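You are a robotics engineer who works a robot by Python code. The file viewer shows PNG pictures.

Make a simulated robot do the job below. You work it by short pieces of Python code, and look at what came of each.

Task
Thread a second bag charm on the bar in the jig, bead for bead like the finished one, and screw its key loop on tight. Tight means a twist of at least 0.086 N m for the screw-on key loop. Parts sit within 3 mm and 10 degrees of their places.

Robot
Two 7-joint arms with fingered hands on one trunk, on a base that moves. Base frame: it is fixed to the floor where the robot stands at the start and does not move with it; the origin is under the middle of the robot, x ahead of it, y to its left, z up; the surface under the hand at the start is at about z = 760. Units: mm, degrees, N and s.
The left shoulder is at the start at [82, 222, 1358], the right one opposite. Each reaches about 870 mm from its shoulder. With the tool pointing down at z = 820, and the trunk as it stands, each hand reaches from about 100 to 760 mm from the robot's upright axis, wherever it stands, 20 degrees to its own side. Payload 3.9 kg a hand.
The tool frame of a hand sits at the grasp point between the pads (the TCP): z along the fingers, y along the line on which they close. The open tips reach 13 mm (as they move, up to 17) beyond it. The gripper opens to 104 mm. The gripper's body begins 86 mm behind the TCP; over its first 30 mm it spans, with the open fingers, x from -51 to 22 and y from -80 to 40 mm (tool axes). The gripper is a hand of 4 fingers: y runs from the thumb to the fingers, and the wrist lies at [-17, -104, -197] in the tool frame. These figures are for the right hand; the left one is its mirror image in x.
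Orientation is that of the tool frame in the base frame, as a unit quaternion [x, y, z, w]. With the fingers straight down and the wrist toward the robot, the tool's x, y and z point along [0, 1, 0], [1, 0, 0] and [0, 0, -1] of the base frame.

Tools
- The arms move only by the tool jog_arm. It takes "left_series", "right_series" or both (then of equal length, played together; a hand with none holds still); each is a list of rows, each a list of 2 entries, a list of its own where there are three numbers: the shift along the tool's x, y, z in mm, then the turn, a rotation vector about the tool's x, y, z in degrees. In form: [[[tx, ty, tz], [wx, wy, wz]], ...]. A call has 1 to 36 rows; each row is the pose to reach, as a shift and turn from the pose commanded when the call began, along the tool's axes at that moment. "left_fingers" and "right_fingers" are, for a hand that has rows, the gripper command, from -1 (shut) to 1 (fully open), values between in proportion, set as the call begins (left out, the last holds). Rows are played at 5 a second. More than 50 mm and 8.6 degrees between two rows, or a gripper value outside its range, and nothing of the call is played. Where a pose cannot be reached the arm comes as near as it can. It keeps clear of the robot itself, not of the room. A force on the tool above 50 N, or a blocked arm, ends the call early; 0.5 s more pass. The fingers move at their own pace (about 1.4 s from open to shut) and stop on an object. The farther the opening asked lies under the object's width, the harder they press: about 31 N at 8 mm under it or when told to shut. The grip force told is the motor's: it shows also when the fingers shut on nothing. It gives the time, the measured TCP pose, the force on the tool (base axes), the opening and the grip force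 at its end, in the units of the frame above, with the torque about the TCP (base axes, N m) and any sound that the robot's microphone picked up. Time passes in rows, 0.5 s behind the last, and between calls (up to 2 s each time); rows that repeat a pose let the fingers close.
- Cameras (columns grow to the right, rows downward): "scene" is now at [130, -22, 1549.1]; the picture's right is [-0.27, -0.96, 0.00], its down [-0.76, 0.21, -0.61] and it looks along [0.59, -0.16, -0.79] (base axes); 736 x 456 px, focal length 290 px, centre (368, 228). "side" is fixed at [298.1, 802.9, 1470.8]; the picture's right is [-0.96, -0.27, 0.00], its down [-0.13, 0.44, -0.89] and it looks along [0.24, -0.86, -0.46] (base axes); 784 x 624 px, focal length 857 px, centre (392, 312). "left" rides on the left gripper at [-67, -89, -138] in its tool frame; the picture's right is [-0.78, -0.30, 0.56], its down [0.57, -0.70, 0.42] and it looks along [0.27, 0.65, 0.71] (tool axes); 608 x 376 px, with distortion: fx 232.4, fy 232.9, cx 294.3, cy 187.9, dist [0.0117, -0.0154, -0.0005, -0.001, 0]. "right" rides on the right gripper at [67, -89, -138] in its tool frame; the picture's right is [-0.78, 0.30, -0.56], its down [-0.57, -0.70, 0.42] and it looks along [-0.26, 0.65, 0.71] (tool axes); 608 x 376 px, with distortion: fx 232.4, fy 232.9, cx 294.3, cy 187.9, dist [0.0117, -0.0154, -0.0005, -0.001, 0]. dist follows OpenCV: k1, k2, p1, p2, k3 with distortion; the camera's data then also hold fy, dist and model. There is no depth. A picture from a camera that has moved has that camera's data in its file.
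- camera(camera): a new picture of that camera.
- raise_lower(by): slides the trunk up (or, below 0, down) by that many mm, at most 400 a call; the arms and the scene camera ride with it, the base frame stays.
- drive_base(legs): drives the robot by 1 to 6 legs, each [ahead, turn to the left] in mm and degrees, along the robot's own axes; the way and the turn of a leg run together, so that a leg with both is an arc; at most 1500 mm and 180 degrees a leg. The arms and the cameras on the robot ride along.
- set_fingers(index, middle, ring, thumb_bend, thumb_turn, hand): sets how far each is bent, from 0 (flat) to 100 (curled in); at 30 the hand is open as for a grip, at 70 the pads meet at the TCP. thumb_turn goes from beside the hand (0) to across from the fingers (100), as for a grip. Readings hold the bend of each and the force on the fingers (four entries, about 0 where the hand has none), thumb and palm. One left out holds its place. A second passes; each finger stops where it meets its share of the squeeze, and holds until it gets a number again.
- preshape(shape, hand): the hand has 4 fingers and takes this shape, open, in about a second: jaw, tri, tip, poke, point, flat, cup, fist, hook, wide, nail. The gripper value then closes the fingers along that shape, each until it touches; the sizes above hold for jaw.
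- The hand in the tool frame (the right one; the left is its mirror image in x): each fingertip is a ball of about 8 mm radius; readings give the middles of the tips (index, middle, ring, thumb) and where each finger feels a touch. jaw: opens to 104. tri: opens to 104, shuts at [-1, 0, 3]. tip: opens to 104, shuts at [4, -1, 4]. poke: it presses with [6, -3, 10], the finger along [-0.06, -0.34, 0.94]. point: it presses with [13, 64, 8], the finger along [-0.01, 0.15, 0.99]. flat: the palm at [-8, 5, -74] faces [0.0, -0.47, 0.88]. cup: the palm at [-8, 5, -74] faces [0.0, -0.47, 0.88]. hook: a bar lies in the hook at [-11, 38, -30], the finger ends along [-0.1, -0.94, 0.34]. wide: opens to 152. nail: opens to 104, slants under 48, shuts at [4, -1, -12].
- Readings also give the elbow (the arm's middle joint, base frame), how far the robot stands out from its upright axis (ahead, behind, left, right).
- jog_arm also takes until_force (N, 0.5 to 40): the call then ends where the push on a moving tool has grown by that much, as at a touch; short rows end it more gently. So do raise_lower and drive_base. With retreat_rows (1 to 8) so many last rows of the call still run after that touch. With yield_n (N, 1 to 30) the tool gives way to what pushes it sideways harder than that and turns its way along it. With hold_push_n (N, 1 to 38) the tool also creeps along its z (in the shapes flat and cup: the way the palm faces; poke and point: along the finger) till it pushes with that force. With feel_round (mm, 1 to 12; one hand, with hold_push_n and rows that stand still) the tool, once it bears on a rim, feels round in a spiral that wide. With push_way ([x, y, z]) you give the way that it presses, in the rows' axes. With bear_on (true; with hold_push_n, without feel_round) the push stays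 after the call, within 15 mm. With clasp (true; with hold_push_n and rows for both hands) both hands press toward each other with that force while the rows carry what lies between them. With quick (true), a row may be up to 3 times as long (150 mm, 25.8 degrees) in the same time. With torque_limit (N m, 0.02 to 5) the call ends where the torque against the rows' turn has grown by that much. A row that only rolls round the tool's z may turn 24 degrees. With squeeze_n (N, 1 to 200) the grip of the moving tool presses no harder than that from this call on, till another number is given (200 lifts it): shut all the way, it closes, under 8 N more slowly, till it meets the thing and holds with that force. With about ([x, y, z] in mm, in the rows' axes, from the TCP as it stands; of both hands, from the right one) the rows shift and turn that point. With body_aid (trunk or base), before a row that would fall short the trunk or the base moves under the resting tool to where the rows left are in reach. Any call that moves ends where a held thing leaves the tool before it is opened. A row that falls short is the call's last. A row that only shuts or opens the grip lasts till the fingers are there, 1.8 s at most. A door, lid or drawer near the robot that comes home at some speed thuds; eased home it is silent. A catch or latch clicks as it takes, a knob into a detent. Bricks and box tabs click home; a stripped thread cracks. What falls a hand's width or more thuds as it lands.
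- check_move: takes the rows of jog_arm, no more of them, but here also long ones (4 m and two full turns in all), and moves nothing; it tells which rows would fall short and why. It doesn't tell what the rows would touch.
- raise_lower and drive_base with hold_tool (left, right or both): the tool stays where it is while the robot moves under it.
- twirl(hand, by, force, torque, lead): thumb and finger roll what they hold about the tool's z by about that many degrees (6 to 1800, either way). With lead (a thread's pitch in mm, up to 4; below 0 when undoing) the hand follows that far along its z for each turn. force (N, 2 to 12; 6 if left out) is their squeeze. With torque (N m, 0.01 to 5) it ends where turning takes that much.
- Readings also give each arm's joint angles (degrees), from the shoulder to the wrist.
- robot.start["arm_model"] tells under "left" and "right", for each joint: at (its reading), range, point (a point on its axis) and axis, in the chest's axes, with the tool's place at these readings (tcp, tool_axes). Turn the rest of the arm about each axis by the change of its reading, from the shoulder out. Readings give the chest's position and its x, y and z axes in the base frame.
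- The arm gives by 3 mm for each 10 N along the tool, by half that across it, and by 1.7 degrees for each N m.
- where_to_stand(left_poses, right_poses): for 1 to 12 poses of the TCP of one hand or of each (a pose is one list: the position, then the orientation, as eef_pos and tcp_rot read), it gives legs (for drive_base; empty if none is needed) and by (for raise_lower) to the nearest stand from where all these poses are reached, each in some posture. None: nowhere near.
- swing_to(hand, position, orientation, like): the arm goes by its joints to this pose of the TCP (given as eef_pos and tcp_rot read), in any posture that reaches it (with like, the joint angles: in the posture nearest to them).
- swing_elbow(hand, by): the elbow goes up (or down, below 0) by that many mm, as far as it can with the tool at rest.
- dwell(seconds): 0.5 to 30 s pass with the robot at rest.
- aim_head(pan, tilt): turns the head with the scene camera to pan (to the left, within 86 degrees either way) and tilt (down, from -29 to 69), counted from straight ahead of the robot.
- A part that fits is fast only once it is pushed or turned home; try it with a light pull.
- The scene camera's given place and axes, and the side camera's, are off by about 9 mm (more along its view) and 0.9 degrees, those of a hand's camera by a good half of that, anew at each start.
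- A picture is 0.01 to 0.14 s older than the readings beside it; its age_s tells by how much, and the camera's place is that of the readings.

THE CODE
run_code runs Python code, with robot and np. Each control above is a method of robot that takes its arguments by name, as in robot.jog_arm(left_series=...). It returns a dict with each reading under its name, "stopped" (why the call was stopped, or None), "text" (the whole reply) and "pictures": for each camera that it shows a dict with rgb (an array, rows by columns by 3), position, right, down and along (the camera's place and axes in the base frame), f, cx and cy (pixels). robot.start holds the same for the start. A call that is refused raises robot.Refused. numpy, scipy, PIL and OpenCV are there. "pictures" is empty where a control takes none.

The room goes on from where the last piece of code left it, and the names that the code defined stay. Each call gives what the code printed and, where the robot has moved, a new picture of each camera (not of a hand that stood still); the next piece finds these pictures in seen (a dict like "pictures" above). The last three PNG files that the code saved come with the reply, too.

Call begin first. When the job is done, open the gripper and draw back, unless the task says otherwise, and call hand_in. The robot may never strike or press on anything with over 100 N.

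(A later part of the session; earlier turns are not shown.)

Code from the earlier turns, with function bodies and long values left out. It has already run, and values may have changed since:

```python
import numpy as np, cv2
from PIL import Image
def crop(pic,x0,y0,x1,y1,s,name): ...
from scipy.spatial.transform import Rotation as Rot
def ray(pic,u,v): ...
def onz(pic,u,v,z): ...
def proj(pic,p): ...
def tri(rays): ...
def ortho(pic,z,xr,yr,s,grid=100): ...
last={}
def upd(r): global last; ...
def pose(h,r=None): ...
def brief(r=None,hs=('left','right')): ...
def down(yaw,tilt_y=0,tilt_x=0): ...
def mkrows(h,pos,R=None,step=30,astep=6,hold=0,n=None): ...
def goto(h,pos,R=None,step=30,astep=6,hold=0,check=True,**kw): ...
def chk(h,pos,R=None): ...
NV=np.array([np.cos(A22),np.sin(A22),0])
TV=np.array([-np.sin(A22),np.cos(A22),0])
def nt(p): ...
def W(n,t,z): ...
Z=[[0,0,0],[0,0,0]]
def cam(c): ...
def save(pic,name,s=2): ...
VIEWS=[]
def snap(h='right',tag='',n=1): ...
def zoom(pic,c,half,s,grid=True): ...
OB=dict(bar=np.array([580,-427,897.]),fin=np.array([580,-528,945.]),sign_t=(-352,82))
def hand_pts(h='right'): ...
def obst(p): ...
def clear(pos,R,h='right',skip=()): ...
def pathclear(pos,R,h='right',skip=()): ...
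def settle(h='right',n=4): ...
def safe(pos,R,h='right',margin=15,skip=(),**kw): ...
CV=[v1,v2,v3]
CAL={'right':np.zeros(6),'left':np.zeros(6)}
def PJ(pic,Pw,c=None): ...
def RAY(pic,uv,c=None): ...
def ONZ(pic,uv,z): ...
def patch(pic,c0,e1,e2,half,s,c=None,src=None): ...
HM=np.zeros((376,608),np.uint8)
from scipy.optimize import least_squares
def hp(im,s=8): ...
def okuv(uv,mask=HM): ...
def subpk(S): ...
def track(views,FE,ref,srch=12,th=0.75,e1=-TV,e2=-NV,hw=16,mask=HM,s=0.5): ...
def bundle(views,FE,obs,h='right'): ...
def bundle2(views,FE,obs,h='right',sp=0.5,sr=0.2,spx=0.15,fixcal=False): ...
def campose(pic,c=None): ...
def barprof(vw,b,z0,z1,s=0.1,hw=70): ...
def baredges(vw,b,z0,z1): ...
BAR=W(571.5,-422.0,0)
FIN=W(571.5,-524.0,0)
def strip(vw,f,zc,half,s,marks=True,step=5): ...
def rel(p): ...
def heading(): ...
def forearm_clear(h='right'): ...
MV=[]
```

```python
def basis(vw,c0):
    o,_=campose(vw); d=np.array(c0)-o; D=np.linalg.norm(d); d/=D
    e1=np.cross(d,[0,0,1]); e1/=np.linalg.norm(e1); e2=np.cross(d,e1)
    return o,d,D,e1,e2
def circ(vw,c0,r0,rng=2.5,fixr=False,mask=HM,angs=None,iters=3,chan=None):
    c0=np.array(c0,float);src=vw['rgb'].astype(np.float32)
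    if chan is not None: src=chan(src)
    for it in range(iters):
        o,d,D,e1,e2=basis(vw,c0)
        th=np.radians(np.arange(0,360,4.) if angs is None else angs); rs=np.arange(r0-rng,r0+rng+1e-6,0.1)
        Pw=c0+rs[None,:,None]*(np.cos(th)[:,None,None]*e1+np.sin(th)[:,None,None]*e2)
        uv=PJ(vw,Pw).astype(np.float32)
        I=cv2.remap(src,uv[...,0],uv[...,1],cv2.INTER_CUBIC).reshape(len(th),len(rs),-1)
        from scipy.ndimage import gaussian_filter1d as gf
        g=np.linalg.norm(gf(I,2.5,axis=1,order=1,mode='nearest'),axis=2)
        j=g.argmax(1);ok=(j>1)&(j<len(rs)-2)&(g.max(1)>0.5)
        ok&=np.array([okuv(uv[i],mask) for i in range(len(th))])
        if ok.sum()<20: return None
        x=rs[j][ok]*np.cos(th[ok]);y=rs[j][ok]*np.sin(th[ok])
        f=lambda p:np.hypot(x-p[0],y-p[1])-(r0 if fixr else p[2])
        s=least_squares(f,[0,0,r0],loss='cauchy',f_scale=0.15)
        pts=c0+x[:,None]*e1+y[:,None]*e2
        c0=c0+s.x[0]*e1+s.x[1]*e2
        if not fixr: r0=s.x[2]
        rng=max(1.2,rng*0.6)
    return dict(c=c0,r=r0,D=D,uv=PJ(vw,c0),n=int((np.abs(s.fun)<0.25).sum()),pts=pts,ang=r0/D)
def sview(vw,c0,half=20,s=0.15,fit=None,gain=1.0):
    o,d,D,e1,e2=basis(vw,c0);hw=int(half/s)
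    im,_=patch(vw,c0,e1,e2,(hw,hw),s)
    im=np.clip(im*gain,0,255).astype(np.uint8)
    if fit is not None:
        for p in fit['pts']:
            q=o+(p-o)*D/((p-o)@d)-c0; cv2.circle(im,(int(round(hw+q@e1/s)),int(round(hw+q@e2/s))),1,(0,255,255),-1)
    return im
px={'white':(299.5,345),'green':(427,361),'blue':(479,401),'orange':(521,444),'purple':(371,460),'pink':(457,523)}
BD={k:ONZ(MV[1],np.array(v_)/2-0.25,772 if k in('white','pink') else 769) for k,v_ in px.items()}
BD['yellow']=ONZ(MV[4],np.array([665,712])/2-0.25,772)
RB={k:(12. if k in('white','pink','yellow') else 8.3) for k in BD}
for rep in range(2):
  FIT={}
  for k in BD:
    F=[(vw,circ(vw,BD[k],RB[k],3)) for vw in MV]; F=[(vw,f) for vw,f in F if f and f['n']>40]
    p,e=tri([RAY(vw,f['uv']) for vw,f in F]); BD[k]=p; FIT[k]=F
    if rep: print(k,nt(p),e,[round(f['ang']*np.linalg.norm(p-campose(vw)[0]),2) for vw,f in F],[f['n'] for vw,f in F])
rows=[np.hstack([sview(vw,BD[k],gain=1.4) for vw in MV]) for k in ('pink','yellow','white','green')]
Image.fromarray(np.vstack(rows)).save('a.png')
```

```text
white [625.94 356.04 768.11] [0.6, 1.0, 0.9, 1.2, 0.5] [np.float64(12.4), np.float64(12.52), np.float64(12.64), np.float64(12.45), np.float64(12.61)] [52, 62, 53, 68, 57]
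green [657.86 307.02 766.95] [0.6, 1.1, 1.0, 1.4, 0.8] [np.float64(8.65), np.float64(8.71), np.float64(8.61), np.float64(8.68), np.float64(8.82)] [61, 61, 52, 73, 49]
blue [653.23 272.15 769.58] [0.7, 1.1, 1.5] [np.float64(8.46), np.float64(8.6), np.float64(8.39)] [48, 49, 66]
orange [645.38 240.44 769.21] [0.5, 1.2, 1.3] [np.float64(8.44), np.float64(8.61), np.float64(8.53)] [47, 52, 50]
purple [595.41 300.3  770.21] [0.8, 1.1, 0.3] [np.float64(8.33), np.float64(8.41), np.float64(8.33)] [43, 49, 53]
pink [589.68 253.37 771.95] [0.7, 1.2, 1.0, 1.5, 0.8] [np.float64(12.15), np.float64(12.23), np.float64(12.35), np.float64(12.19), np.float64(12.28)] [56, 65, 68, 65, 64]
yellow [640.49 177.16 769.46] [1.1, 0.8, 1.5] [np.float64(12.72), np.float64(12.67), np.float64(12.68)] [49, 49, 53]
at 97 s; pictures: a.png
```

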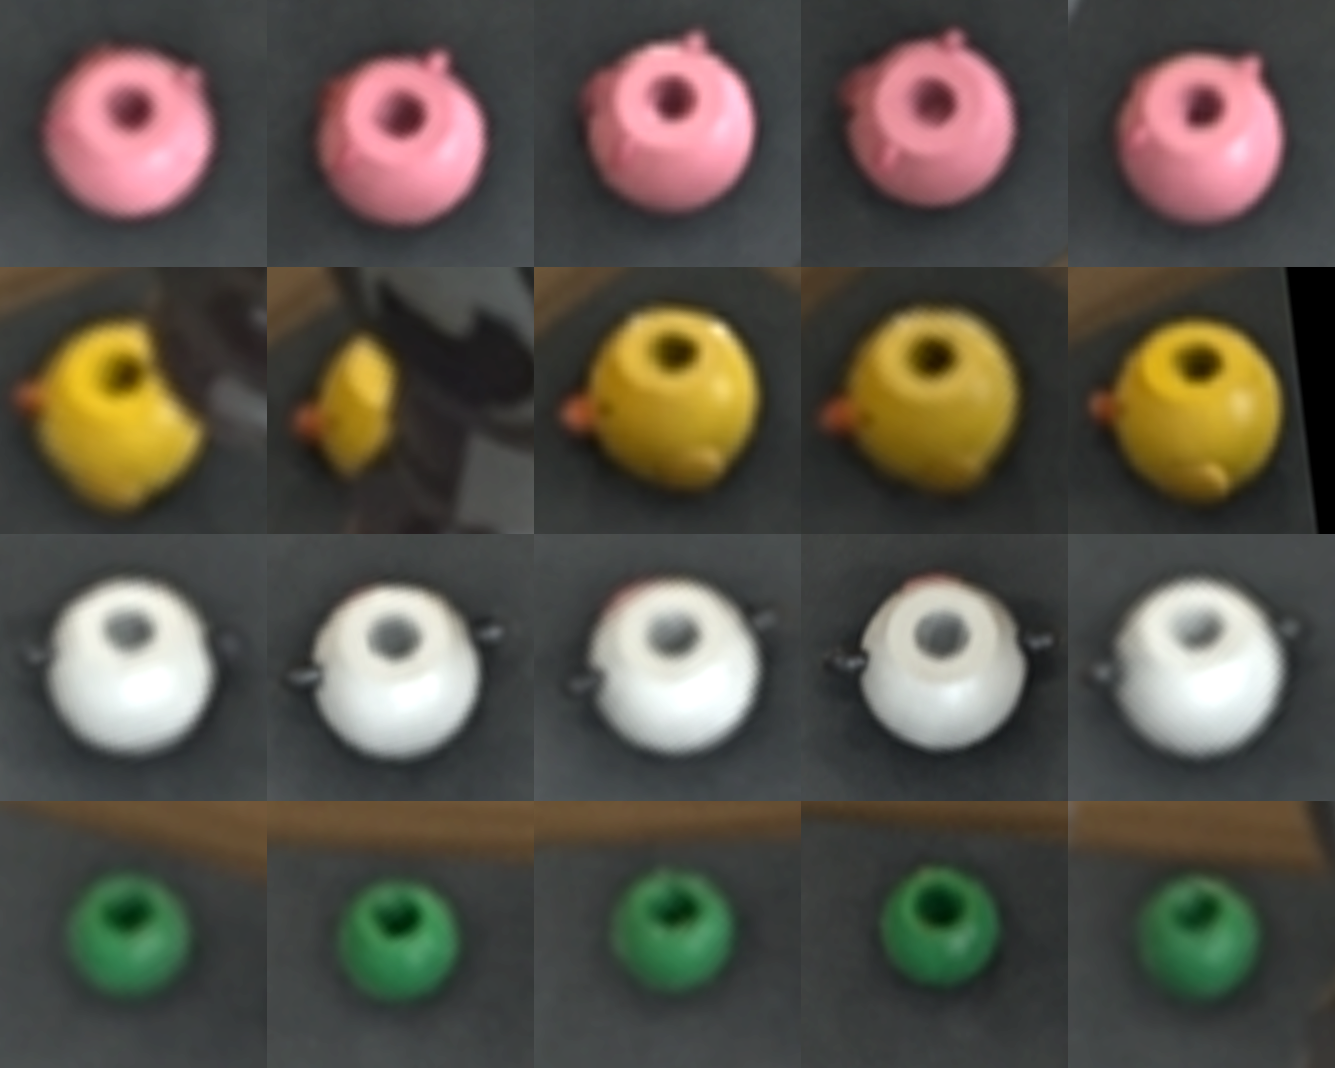

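```python
def bundle_beads(views,BD,FIT,zp):
    ks=list(BD);nv=len(views);idx={id(v_):i for i,v_ in enumerate(views)}
    def res(x):
        F=x[:3*len(ks)].reshape(-1,3);D=x[3*len(ks):].reshape(-1,6);rr=[]
        for j,k in enumerate(ks):
            for vw,f in FIT[k]: rr.append((PJ(vw,F[j],CAL['right']+D[idx[id(vw)]])-f['uv'])/0.15)
        big=[F[j,2] for j,k in enumerate(ks) if RB[k]>10];sm=[F[j,2]+3.2 for j,k in enumerate(ks) if RB[k]<10]
        zz=np.array(big+sm)
        return np.r_[np.concatenate(rr),(zz-zz.mean())/0.2,(zz.mean()-zp)/1.0,(D/np.r_[[.6]*3,[.12]*3]).ravel()]
    s=least_squares(res,np.r_[np.array([BD[k] for k in ks]).ravel(),np.zeros(6*nv)],loss='soft_l1')
    for j,k in enumerate(ks): BD[k]=s.x[3*j:3*j+3]; print(k,nt(BD[k]),[round(float(f['ang']*np.linalg.norm(BD[k]-campose(vw)[0])),2) for vw,f in FIT[k]])
    D=s.x[3*len(ks):].reshape(-1,6);print(D)
    for i,vw in enumerate(views): vw['c']=CAL['right']+D[i]
bundle_beads(MV,BD,FIT,771.5)
def top(vw,c0,half=22,s=0.15,gain=1.5,ring=True):
    hw=int(half/s); im,_=patch(vw,c0,-TV,-NV,(hw,hw),s); im=np.clip(im*gain,0,255).astype(np.uint8)
    if ring:
        for a in range(0,360,10):
            d=np.array([-np.sin(np.radians(a)),-np.cos(np.radians(a))]);L=10 if a%30==0 else 4
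            cv2.line(im,tuple((hw+d*(hw-2)).astype(int).tolist()),tuple((hw+d*(hw-2-L)).astype(int).tolist()),(255,255,0))
            if a%30==0: cv2.putText(im,str(a),tuple((hw+d*(hw-22)+[-10,4]).astype(int).tolist()),0,0.35,(0,255,255))
        cv2.drawMarker(im,(hw,hw),(255,0,0),0,8)
    return im
rows=[np.hstack([top(vw,BD[k]+[0,0,dz]) for vw in MV]) for k,dz in (('pink',7.5),('pink',-1),('yellow',-1),('white',4))]
Image.fromarray(np.vstack(rows)).save('a.png')
```

```text
white [624.15 355.2  771.69] [12.24, 12.31, 12.44, 12.24, 12.42]
green [656.85 307.06 768.5 ] [8.6, 8.65, 8.55, 8.61, 8.77]
blue [653.69 271.99 768.58] [8.49, 8.64, 8.43]
orange [645.61 240.28 768.56] [8.46, 8.63, 8.56]
purple [596.6  300.3  768.53] [8.4, 8.48, 8.4]
pink [589.77 253.44 771.75] [12.16, 12.24, 12.36, 12.2, 12.29]
yellow [638.7  179.13 771.73] [12.57, 12.51, 12.53]
[[ 0.5   0.17 -0.49 -0.04  0.01  0.02]
 [ 0.44 -0.26  0.78  0.09  0.04 -0.03]
 [-0.76  0.18  0.97  0.05 -0.07  0.03]
 [-0.41  0.64 -0.61 -0.1  -0.1  -0.02]
 [ 0.29 -0.23 -0.11 -0.06  0.1  -0.02]]
at 97 s; pictures: a.png
```

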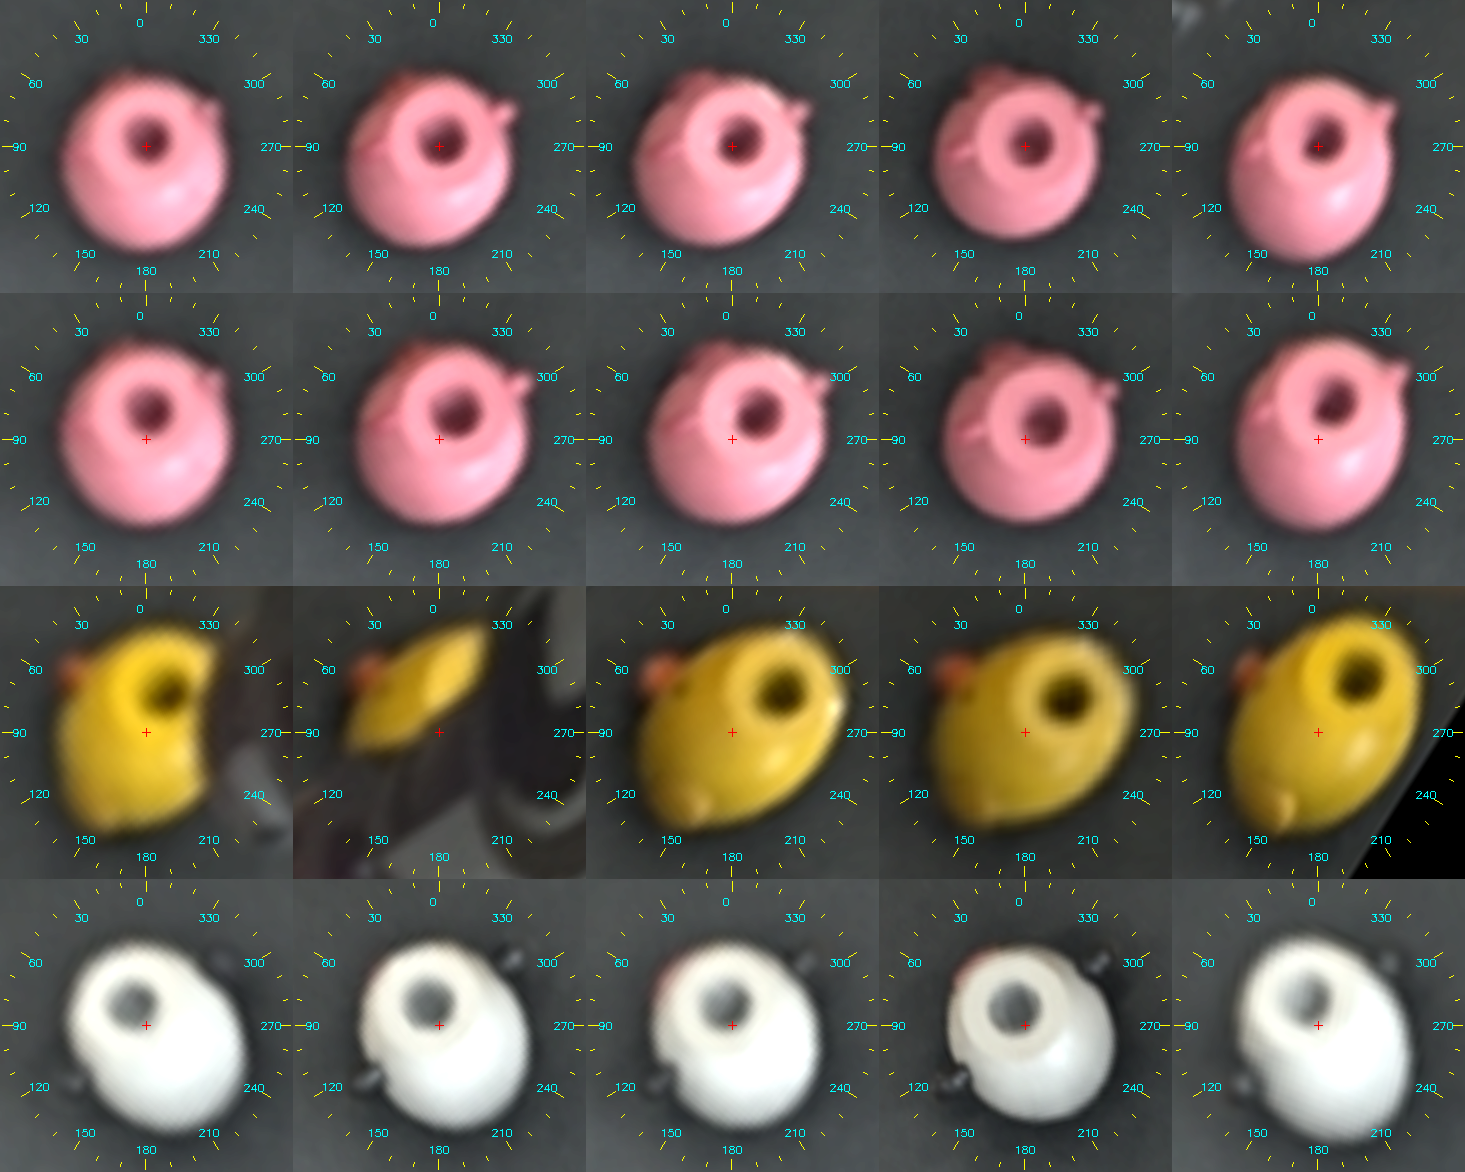

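```python
def nominal(h):
    ts=[];Rs=[]
    for vw in VIEWS:
        if vw['hand']!=h: continue
        Rt=Rot.from_quat(vw['q']);o,Rm=campose(vw,np.zeros(6))
        ts.append(Rt.inv().apply(o-vw['tcp']));Rs.append((Rt.inv()*Rot.from_matrix(Rm)).as_quat())
    print(np.mean(ts,0),np.std(ts,0))
    return np.mean(ts,0),Rot.from_quat(Rs).mean()
NOM={'right':nominal('right')}
def cam_in_tool(h):
    t,Rn=NOM[h];c=CAL[h]
    return t+Rn.apply(c[:3]),Rn*Rot.from_rotvec(c[3:],degrees=True)
def toolpose(vw):
    t,Rc=cam_in_tool(vw['hand']);o,Rm=campose(vw)
    Rt=Rot.from_matrix(Rm)*Rc.inv()
    return o-Rt.apply(t),Rt
print(cam_in_tool('right')[0])
ONMAT=set(BD)
def locate_mat(vw,skip=(),verbose=True):
    vw.pop('c',None);ob=[]
    for k in ONMAT:
        if k in skip: continue
        f=circ(vw,BD[k],RB[k],3)
        if f and f['n']>38 and abs(f['r']-RB[k])<0.8: ob.append((k,f))
    def res(x): return np.r_[np.concatenate([(PJ(vw,BD[k],CAL['right']+x)-f['uv'])/0.2 for k,f in ob]),x/np.r_[[1.0]*3,[.12]*3]]
    s=least_squares(res,np.zeros(6),loss='soft_l1');vw['c']=CAL['right']+s.x
    if verbose: print('locate',[k for k,_ in ob],'d',s.x,'res',np.abs(s.fun[:-6]).max()*0.2)
    return vw
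def dn(psi,ty=0,tx=0): return down(psi-22,ty,tx)
print('loop',nt(tri([RAY(MV[1],(566/2,594/2)),RAY(MV[3],(268.5,269.5))])[0]))
print('cowhead',nt(tri([RAY(MV[0],(48,281)),RAY(MV[4],(247/2,574/2)),RAY(MV[2],(24,354))])[0]))
PC=np.array([3.9,-1.0,3.8])
for psi in (-75,-60,-40,40,60):
    R=dn(psi);pos=BD['pink']-R.apply(PC)
    print(psi,{k:round(x) for k,x in clear(pos,R).items() if x<80},robot.check_move(right_series=mkrows('right',pos,R,60,12))['text'][:250].replace('\n',' '))
```

```text
[  67.76  -89.58 -138.78] [0.76 0.86 0.99]
[  72.51  -95.02 -139.29]
loop [592.13 174.46 751.72]
cowhead [487.19 324.18 781.97]
-75 {'table': 0, 'cowhead': 20} right hand would fall short: row 8, 9, 10 (row 8: the arm is stretched; short by 2.0 mm and 3.0 degrees; the last pose is in reach with the trunk moved by -200.0 mm; with body_aid the robot looks for a place from which the rows are in reach) right fi
-60 {'table': 0, 'cowhead': 12} right hand would fall short: row 9 (row 9: the arm is stretched; short by 10.0 mm and 12.0 degrees; the last pose is in reach with the trunk moved by -150.0 mm; with body_aid the robot looks for a place from which the rows are in reach) right fingert
-40 {'table': 0, 'cowhead': 8} every row is in reach right fingertips at the last pose, as now bent (base frame): [[658.0, -6.0, 772.0], [627.0, 10.0, 822.0], [609.0, 3.0, 830.0], [626.0, 35.0, 773.0]]
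40 {'table': 0, 'back': 75, 'sign': 55, 'cowhead': 54} every row is in reach right fingertips at the last pose, as now bent (base frame): [[665.0, 27.0, 772.0], [643.0, -1.0, 822.0], [646.0, -20.0, 830.0], [618.0, 2.0, 773.0]]
60 {'table': 0, 'sign': 24, 'cowhead': 56} every row is in reach right fingertips at the last pose, as now bent (base frame): [[659.0, 34.0, 772.0], [648.0, 1.0, 822.0], [658.0, -16.0, 830.0], [624.0, -5.0, 773.0]]
at 97 s; pictures: scene, side
```

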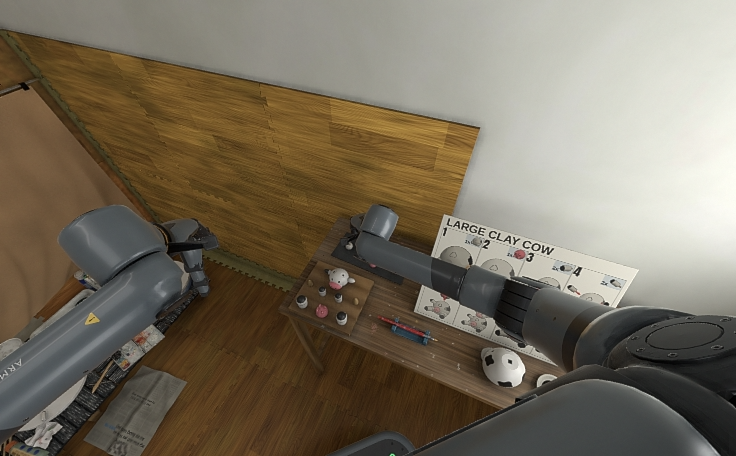

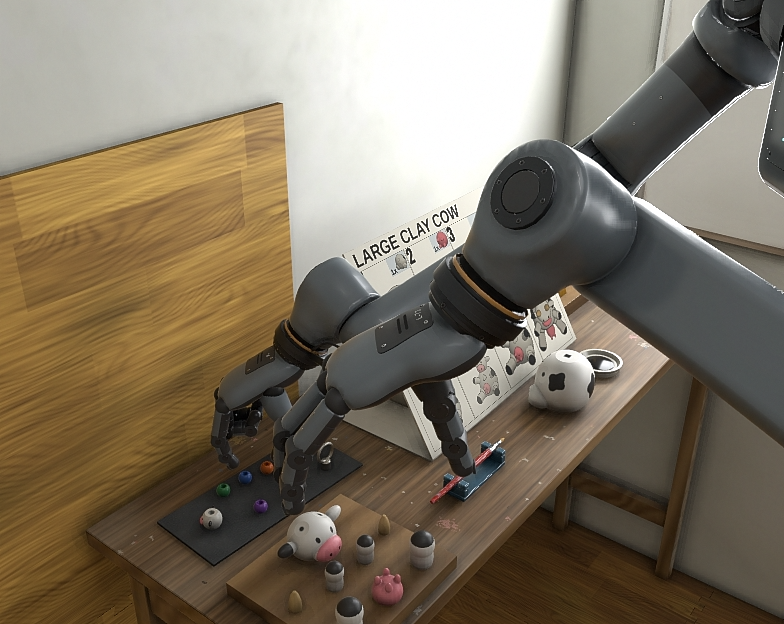

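```python
print(robot.check_move(left_series=mkrows('left',rel([350,430,1130]),down(heading()+25),60,12))['text'][:200])
r=goto('left',rel([350,430,1130]),down(heading()+25))
safe(W(590,260,900),dn(0),step=25,astep=5)
r=upd(robot.raise_lower(by=-140,hold_tool='right'))
brief();print(forearm_clear())
for k,psi in (('pink',-60),('pink',45),('white',-60),('yellow',-50),('green',0)):
    R=dn(psi);pos=BD[k]-R.apply(PC)
    print(k,psi,{k:round(x) for k,x in clear(pos,R).items() if x<80},robot.check_move(right_series=mkrows('right',pos,R,60,12))['text'][:150].replace('\n',' '))
```

```text
left hand would fall short: row 5, 6 (row 5: the arm would meet the robot's body; short by 32.0 mm and 3.0 degrees; another posture of the arm reaches the last pose; with body_aid the robot looks for 
!! goto left err [ 64.51 -47.11  -8.6 ] 6.55 None
t 104.6 stopped None base [2.6, -1.2, 20.2] chest z 1215.5
  left [248.1, 473.7, 982.9] [0.434, 0.901, -0.001, -0.001] F [0.3, 0.5, -0.1] T [-0.04, -0.01, 0.01] open 103.3 grip 0.1
     joints [3.8, -11.3, 17.5, 143.7, -11.2, -105.9, -8.4] elbow [48.9, 203.5, 933.1]
  right [644.8, 20.2, 901.6] [0.827, 0.562, 0.001, 0.001] F [0.4, 0.7, -0.3] T [0.01, 0.08, 0.01] open 34.6 grip 0.1
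     joints [26.9, 21.2, -29.1, 96.8, -4.0, -98.9, 72.7] elbow [323.9, -203.0, 986.4]
138
pink -60 {'table': 0, 'cowhead': 12} every row is in reach right fingertips at the last pose, as now bent (base frame): [[650.0, -11.0, 770.0], [627.0, 15.0, 820.0], [607.0, 15.0, 828.0],
pink 45 {'table': 0, 'back': 76, 'sign': 46, 'cowhead': 58} every row is in reach right fingertips at the last pose, as now bent (base frame): [[664.0, 29.0, 770.0], [645.0, -1.0, 820.0], [649.0, -20.0, 828.0],
white -60 {'table': -1, 'back': 73, 'cowhead': 48} right hand would fall short: row 5, 6 (row 5: the arm is stretched; short by 6.0 mm and 2.0 degrees; the last pose is in reach with the trunk moved by
yellow -50 {'table': 0, 'back': 51, 'sign': 14} every row is in reach right fingertips at the last pose, as now bent (base frame): [[672.0, -97.0, 770.0], [644.0, -75.0, 820.0], [625.0, -78.0, 828.0
green 0 {'table': -4, 'back': 18, 'cowhead': 52} every row is in reach right fingertips at the last pose, as now bent (base frame): [[750.0, 33.0, 767.0], [716.0, 25.0, 817.0], [706.0, 9.0, 825.0], [
at 105 s; pictures: scene, right, left, side
```

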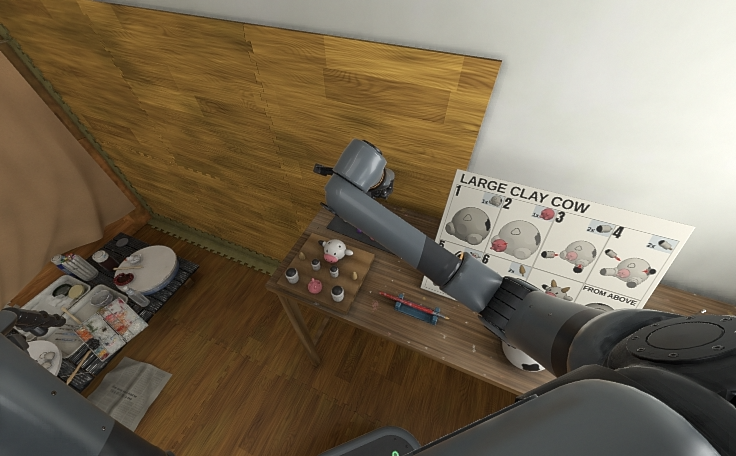

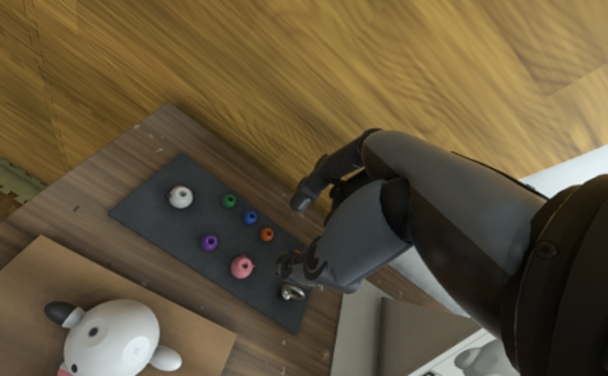

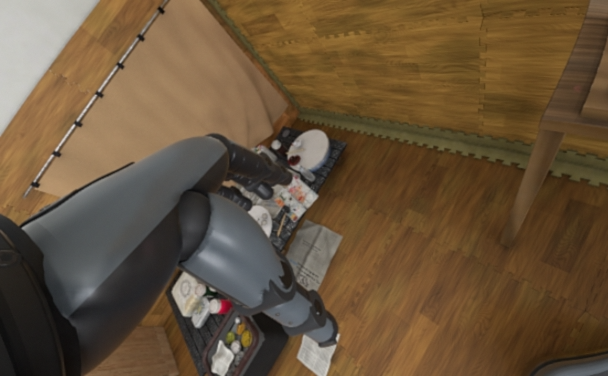

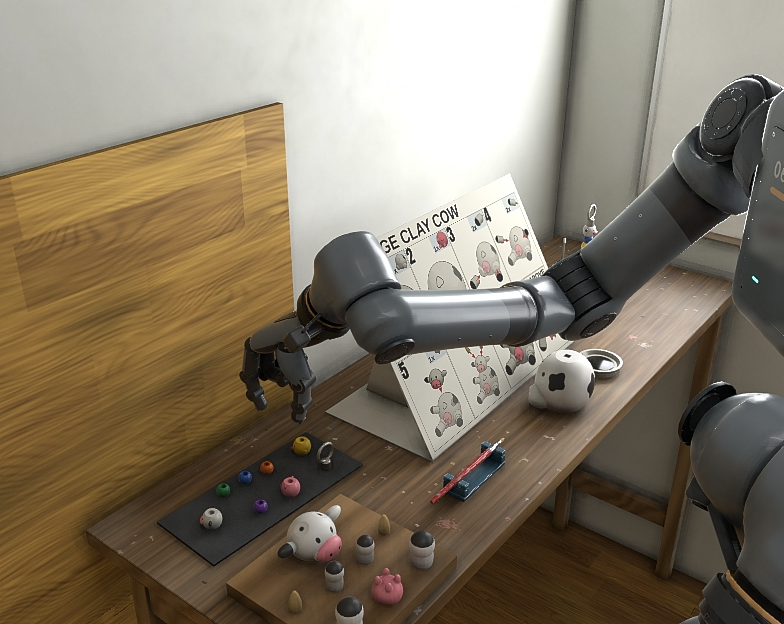

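```python
AM=robot.start['arm_model']
def fk(h,q=None,r=None):
    r=r or last;m=AM[h];q=np.array(r[h+'_joint angles'] if q is None else q,float)
    Rc=Rot.identity();tc=np.zeros(3);pts=[];axs=[]
    for i in range(7):
        p=np.array(m['point'][i]);a=np.array(m['axis'][i]);a=a/np.linalg.norm(a)
        pts.append(Rc.apply(p)+tc);axs.append(Rc.apply(a))
        Ri=Rot.from_rotvec(a*np.radians(q[i]-m['at'][i]))
        tc=Rc.apply(p-Ri.apply(p))+tc;Rc=Rc*Ri
    tcp=Rc.apply(m['tcp'])+tc;Rt=Rc*Rot.from_matrix(np.array(m['tool_axes']).T)
    Cx=Rot.from_matrix(np.array(r['chest axes']).T);c0=np.array(r['chest position'])
    return Cx.apply(np.array(pts))+c0,Cx.apply(np.array(axs)),Cx.apply(tcp)+c0,Cx*Rt
pts,axs,tcp,Rt=fk('right');print(tcp,pose('right')[0]);print(pts);print(axs);print(last['chest axes'])
S=seen['side'];im=cv2.resize(S['rgb'],None,fx=2,fy=2,interpolation=cv2.INTER_CUBIC)
def ip(p): return tuple((proj(S,p)*2).astype(int).tolist())
for i in range(7):
    cv2.circle(im,ip(pts[i]),5,(255,0,0),-1);cv2.line(im,ip(pts[i]-axs[i]*100),ip(pts[i]+axs[i]*100),(0,255,0),1);cv2.putText(im,str(i+1),ip(pts[i]+axs[i]*100),0,0.6,(255,0,0),2)
p,R=pose('right');Pp,Rr=hand_pts()
for q,rr in zip(p+R.apply(Pp),Rr): cv2.circle(im,ip(q),int(2*rr*S['f']/((q-S['position'])@S['along'])),(0,255,255),1)
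for k in BD: cv2.circle(im,ip(BD[k]),3,(255,0,0),-1)
Image.fromarray(im[300:1248,300:1400]).save('a.png')
print('cow head top hole',nt(tri([RAY(MV[0],(48,281)),RAY(MV[4],(247/2,574/2)),RAY(MV[2],(24,731-376))])[0]),nt(tri([ray(S,302,518),RAY(MV[4],(226/2,472/2))])[0]))
```

```text
[645.55  20.62 902.09] [644.8  20.2 901.6]
[[ 119.47 -119.49 1215.58]
 [ 152.09 -180.85 1217.74]
 [ 198.7  -194.12 1145.8 ]
 [ 323.78 -201.04  984.11]
 [ 393.96 -112.9   993.19]
 [ 542.12   43.41 1098.56]
 [ 572.9    31.22 1054.66]]
[[ 0.33 -0.9   0.3 ]
 [-0.79 -0.43 -0.43]
 [ 0.54 -0.15 -0.83]
 [ 0.64 -0.56  0.52]
 [ 0.48  0.82  0.3 ]
 [ 0.6  -0.56  0.57]
 [ 0.56 -0.22 -0.8 ]]
[[0.9383, 0.3458, -0.0003], [-0.3458, 0.9383, 0.0], [0.0003, 0.0001, 1.0]]
cow head top hole [487.11 323.96 782.51] [493.92 337.63 842.5 ]
at 105 s; pictures: a.png
```

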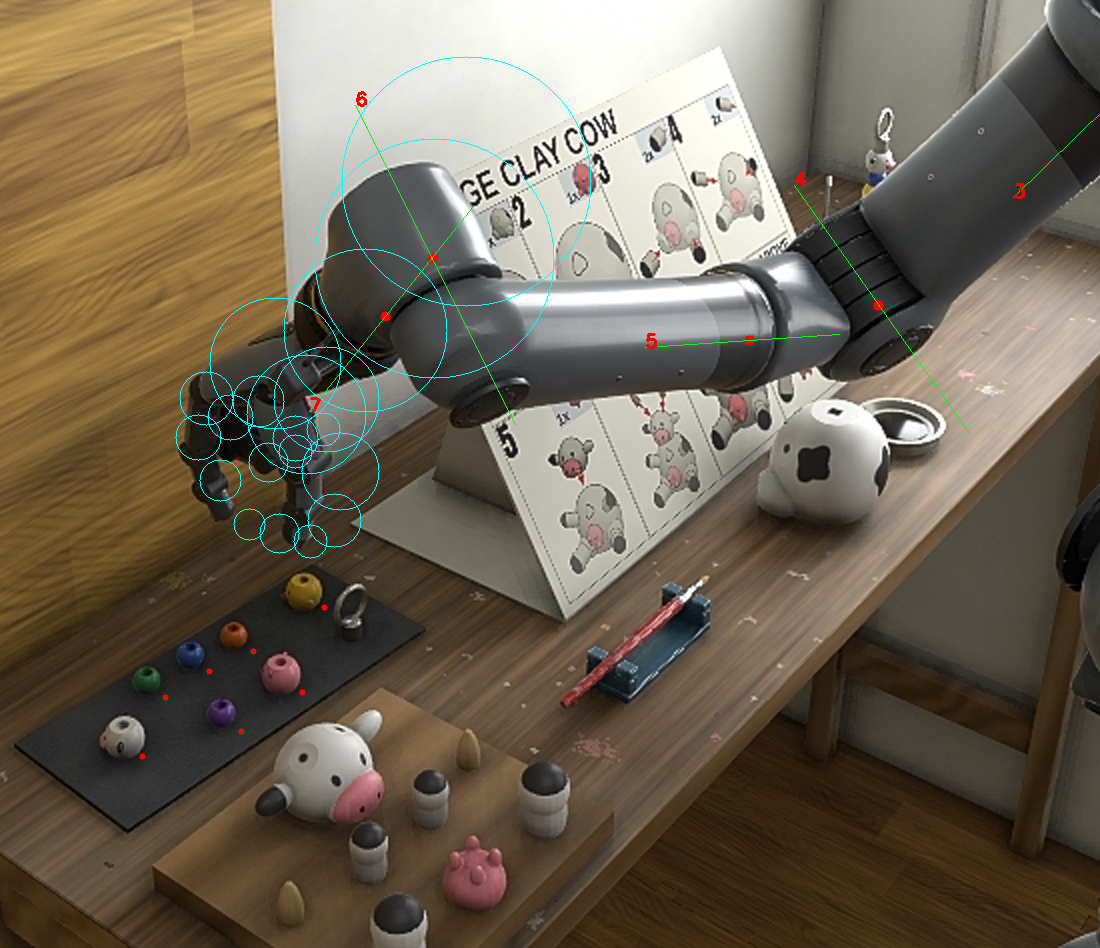

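```python
_obst0=obst
def obst(p):
    d=_obst0(p); n,t,z=p
    d['cowhead']=np.linalg.norm(np.array([n,t,z])-np.array([490,328,803]))-37
    d['board']=np.hypot(np.hypot(max(355-n,n-470,0),max(205-t,t-425,0)),max(z-830,0))
    d['cow']=np.linalg.norm(np.array([n,t,z])-np.array([425,-160,805]))-58
    return d
def armclear(h='right',q=None,dz=0):
    pts,axs,tcp,Rt=fk(h,q); sg=1 if h=='right' else -1
    w=pts[5];e=pts[3];a6=axs[5]*sg;a4=axs[3]
    S_=[(w-88*a6,32),(w+40*a6,45),(e+40*a4,48),(e-40*a4,48)]+[(w-55*a6+(e-w+55*a6)*s,42) for s in np.linspace(0,1,9)]
    out={}
    for p,rr in S_:
        for k,x in obst(nt(p+[0,0,dz])).items(): out[k]=min(out.get(k,1e9),x-rr)
    return {k:int(round(x)) for k,x in sorted(out.items(),key=lambda a:a[1])[:4]}
pl,Rl=pose('left'); tgt=pl+np.array([25,60,-10])
t=robot.check_move(left_series=mkrows('left',tgt,Rl,60,12))['text'];print(t[:100])
if t.startswith('every'):
    goto('left',tgt,Rl); upd(robot.swing_elbow(hand='left',by=40))
r=upd(robot.swing_elbow(hand='right',by=90))
print(armclear())
R=dn(-55)
safe(BD['pink']-R.apply(PC)+[0,0,100],R,step=20,astep=5,hold=2)
print(armclear(),armclear(dz=-100))
r=upd(robot.jog_arm(right_series=[Z]*4,right_fingers=-0.26))
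brief();print(last['right_fingertips'])
v=locate_mat(snap('right','hover',2))
print(toolpose(v)[0]-pose('right')[0])
```

```text
every row is in reach
left fingertips at the last pose, as now bent (base frame): [[326.0, 562.0, 96
{'cow': 132, 'sign': 134, 'board': 181, 'back': 182}
{'sign': 144, 'back': 150, 'cowhead': 176, 'board': 183} {'cowhead': 77, 'board': 83, 'sign': 94, 'cow': 108}
t 111.9 stopped None base [2.6, -1.2, 20.2] chest z 1214.3
  left [272.9, 533.7, 970.9] [0.435, 0.901, -0.001, -0.001] F [0.0, 0.5, -1.1] T [0.0, -0.01, -0.01] open 103.3 grip 0.1
     joints [-9.5, 30.8, 14.4, 136.2, 23.0, -93.6, 25.1] elbow [-82.2, 368.9, 969.3]
  right [638.2, 11.4, 875.8] [0.994, 0.112, 0.0, 0.002] F [-0.2, 0.0, -0.4] T [0.0, 0.02, 0.01] open 36.2 grip 0.1
     joints [57.0, 35.9, -64.8, 81.8, 48.4, -115.4, 148.1] elbow [425.1, -194.7, 1106.1]
[[9.9, 26.5, 3.9], [-10.6, -4.1, -46.8], [-30.5, -7.1, -53.8], [-0.5, -26.8, 2.6]]
locate ['white', 'purple', 'blue', 'green', 'pink', 'orange'] d [-0.13 -0.25 -0.84  0.2  -0.14 -0.14] res 0.4234083813565235
[-0.16  1.03  0.8 ]
at 112 s; pictures: scene, right, left, side
```

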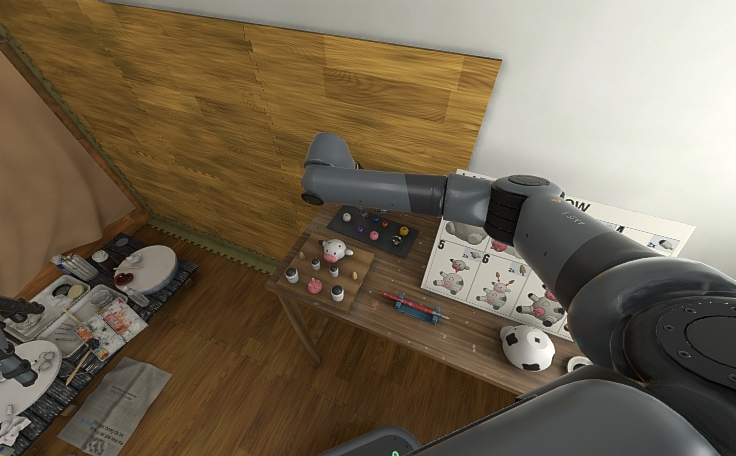

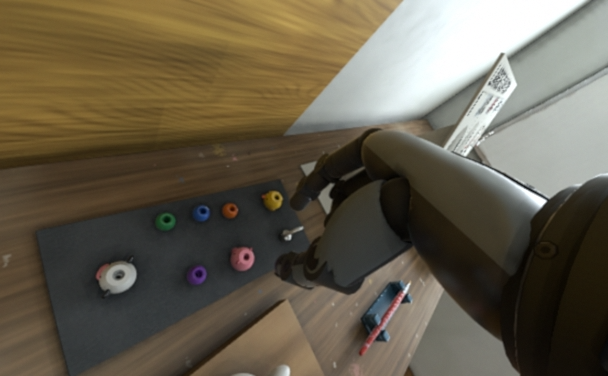

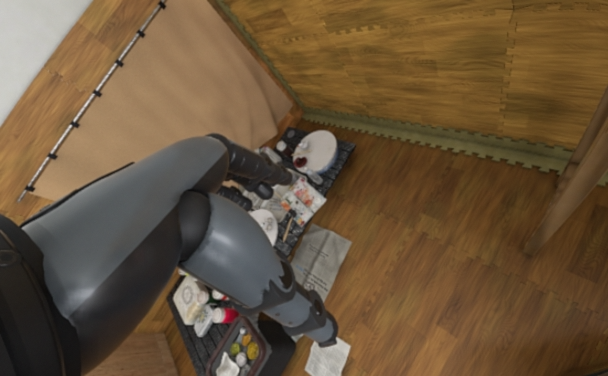

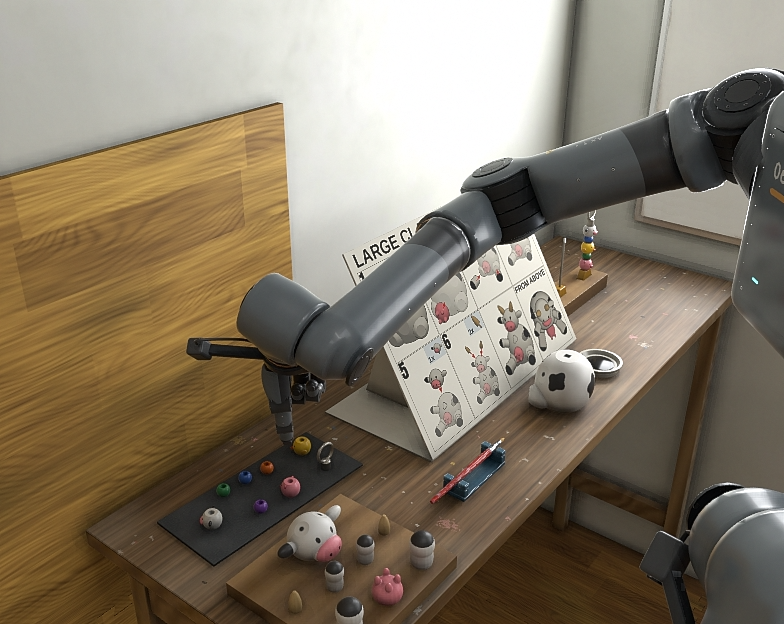

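```python
def shift(dw,h='right',step=8,hold=3,R=None,**kw):
    p0,Ra=pose(h); d=Ra.inv().apply(dw)
    w=np.zeros(3) if R is None else (Ra.inv()*R).as_rotvec(degrees=True)
    n=max(1,int(np.ceil(max(np.linalg.norm(d)/step,np.linalg.norm(w)/5))))
    rows=[[list(map(float,d*(i+1)/n)),list(map(float,w*(i+1)/n))] for i in range(n)]
    rows+=[rows[-1]]*hold
    r=upd(robot.jog_arm(**{h+'_series':rows},**kw))
    if r['stopped']: print('STOP',r['stopped'])
    return r
def tp(vw,pt):
    p,R=toolpose(vw); return p+R.apply(pt)
def dnt(d): return np.array([d@NV,d@TV,d[2]])
tgt=BD['pink']
shift(tgt+[0,0,30]-tp(v,PC),step=12)
v=locate_mat(snap('right','hover',2)); print(dnt(tp(v,PC)-tgt),armclear(),last['right_joint angles'])
save(v,'a.png')
```

```text
locate ['white', 'purple', 'blue', 'green', 'orange'] d [ 1.32 -0.    0.33 -0.02  0.01 -0.02] res 0.30797761543857405
[ 0.04  0.3  31.7 ] {'cowhead': 108, 'board': 115, 'sign': 138, 'back': 149} [54.7, 31.2, -69.7, 72.7, 46.0, -107.1, 148.4]
at 114 s; pictures: scene, right, side, a.png
```

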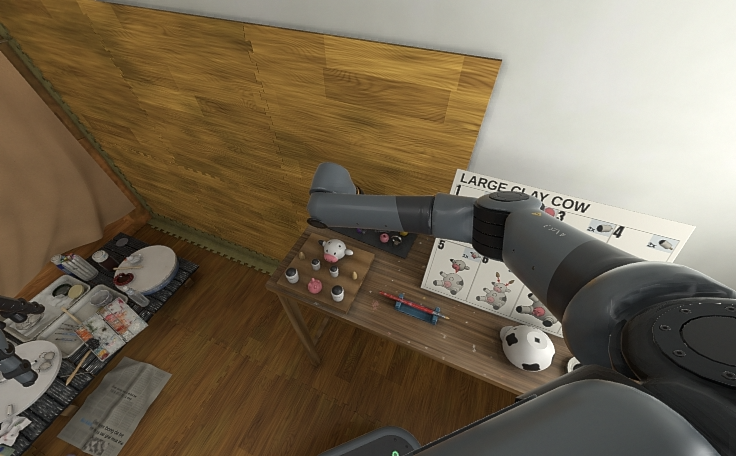

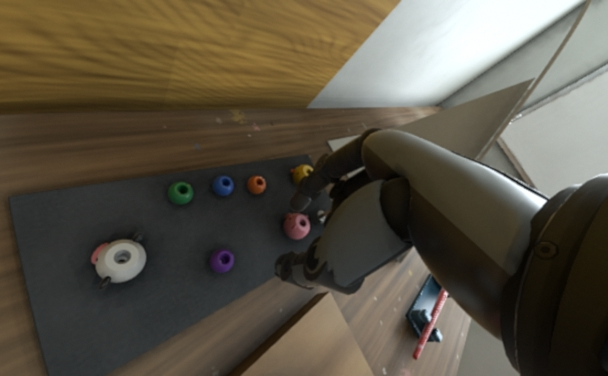

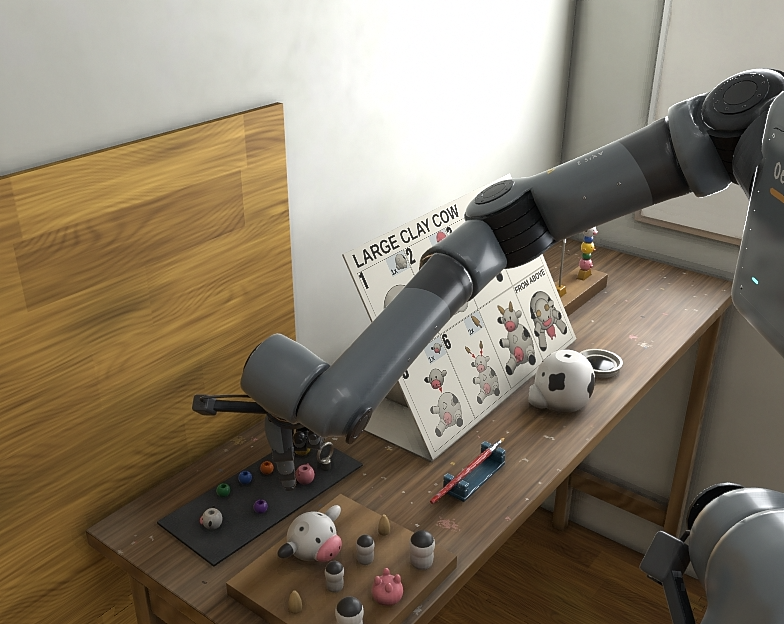

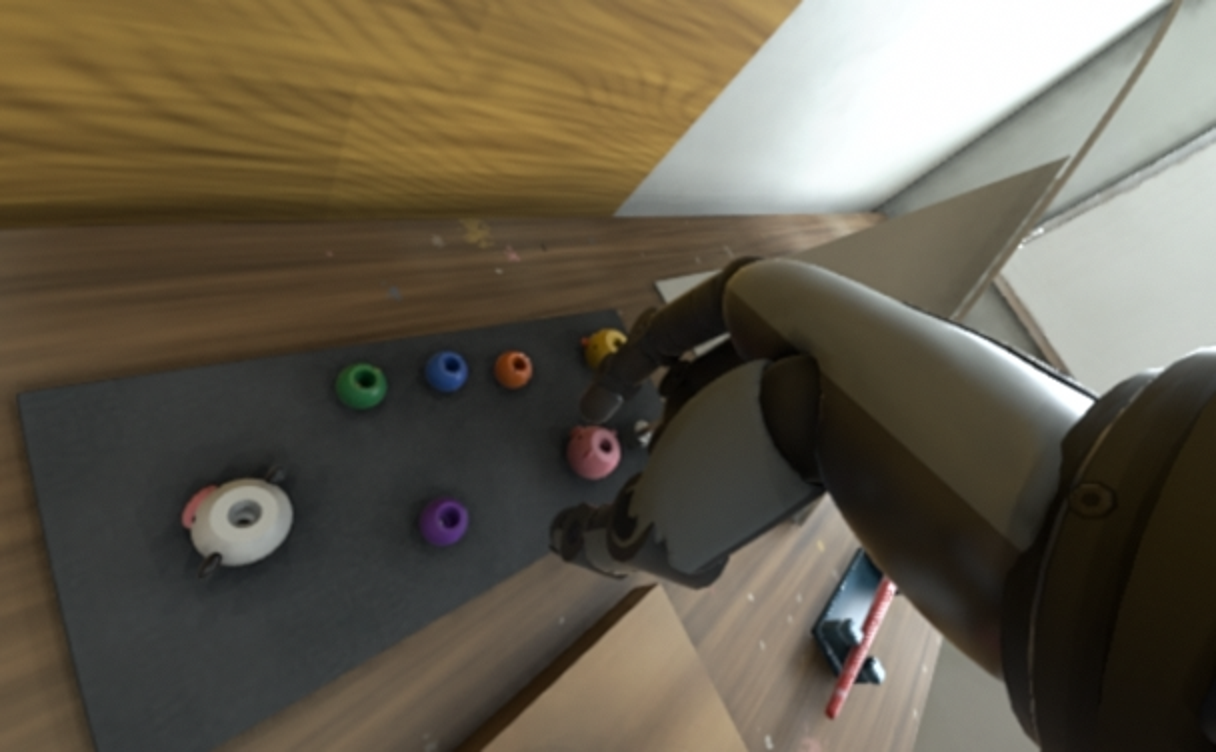

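```python
print(last['text'])
print('expected px',PJ(v,BD['pink']))
f=circ(v,ONZ(v,(297,226),771.7),12.2,3,mask=np.zeros_like(HM));print(f['uv'],f['r'],f['n'],nt(f['c']),nt(ONZ(v,f['uv'],771.7)))
S=seen['side']
crop(S,230,420,370,530,8,'a.png')
im,_=zoom(v,(290,235),(55,50),10);Image.fromarray(np.clip(im*1.6,0,255).astype(np.uint8)).save('b.png')
crop(seen['scene'],320,190,440,270,8,'c.png')
print(nt(onz(S,305,474,771.7))-nt(onz(S,290.75,487,771.7)))
```

```text
clock: 113.8
left_eef_pos: [272.8, 533.7, 970.8]
left_tcp_rot: [0.435, 0.901, -0.001, -0.001]
left_force: [0.0, 0.7, -0.2]
left_mean force: [-0.11, -0.4, 0.25]
left_wrist_torque: [-0.01, -0.01, -0.01]
left_opening: 103.3
left_gripper_force: 0.1
left_shape: jaw
left_bend: [30.0, 30.0, 30.0, 30.0, 98.0]
left_finger forces: [0.0, 0.1, 0.0, 0.0, 0.1, 0.0]
left_fingertips: [[-11.6, 58.8, 3.1], [11.0, 59.3, 3.7], [34.7, 59.4, 0.0], [0.4, -60.0, 0.5]]
left_joint angles: [-9.5, 30.8, 14.3, 136.1, 23.0, -93.6, 25.1]
left_elbow: [-82.2, 368.9, 969.3]
right_eef_pos: [638.8, 13.5, 807.7]
right_tcp_rot: [0.994, 0.11, 0.0, 0.002]
right_force: [-0.3, -0.7, 0.1]
right_mean force: [0.5, 0.2, -0.42]
right_wrist_torque: [0.03, 0.02, 0.02]
right_opening: 36.2
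right_gripper_force: 0.0
right_shape: tip
right_bend: [56.0, 93.0, 95.0, 57.0, 100.0]
right_finger forces: [0.0, 0.1, 0.0, 0.0, 0.1, 0.1]
right_fingertips: [[9.9, 26.5, 3.9], [-10.6, -4.1, -46.8], [-30.5, -7.1, -53.8], [-0.5, -26.8, 2.6]]
right_joint angles: [54.7, 31.2, -69.7, 72.7, 46.0, -107.1, 148.4]
right_elbow: [414.9, -178.7, 1086.7]
right joints allow a turn about the tool's z of: [50.0, -140.0]
trunk travel left (down, up): [-667.0, 273.0]
robot x, y, heading: [2.6, -1.2, 20.2]
stands out: [703.0, 243.0, 471.0, 379.0]
chest position: [-0.1, 0.1, 1214.4]
chest axes: [[0.9383, 0.3458, -0.0001], [-0.3458, 0.9383, -0.0001], [0.0001, 0.0001, 1.0]]
head pan, tilt: [-20.0, 49.9]
expected px [274.14 241.61]
[296.39 225.71] 12.641699240641035 54 [592.65 222.12 771.45] [592.65 222.34 771.7 ]
[  3.84 -30.64   0.  ]
at 114 s; pictures: a.png, b.png, c.png
```

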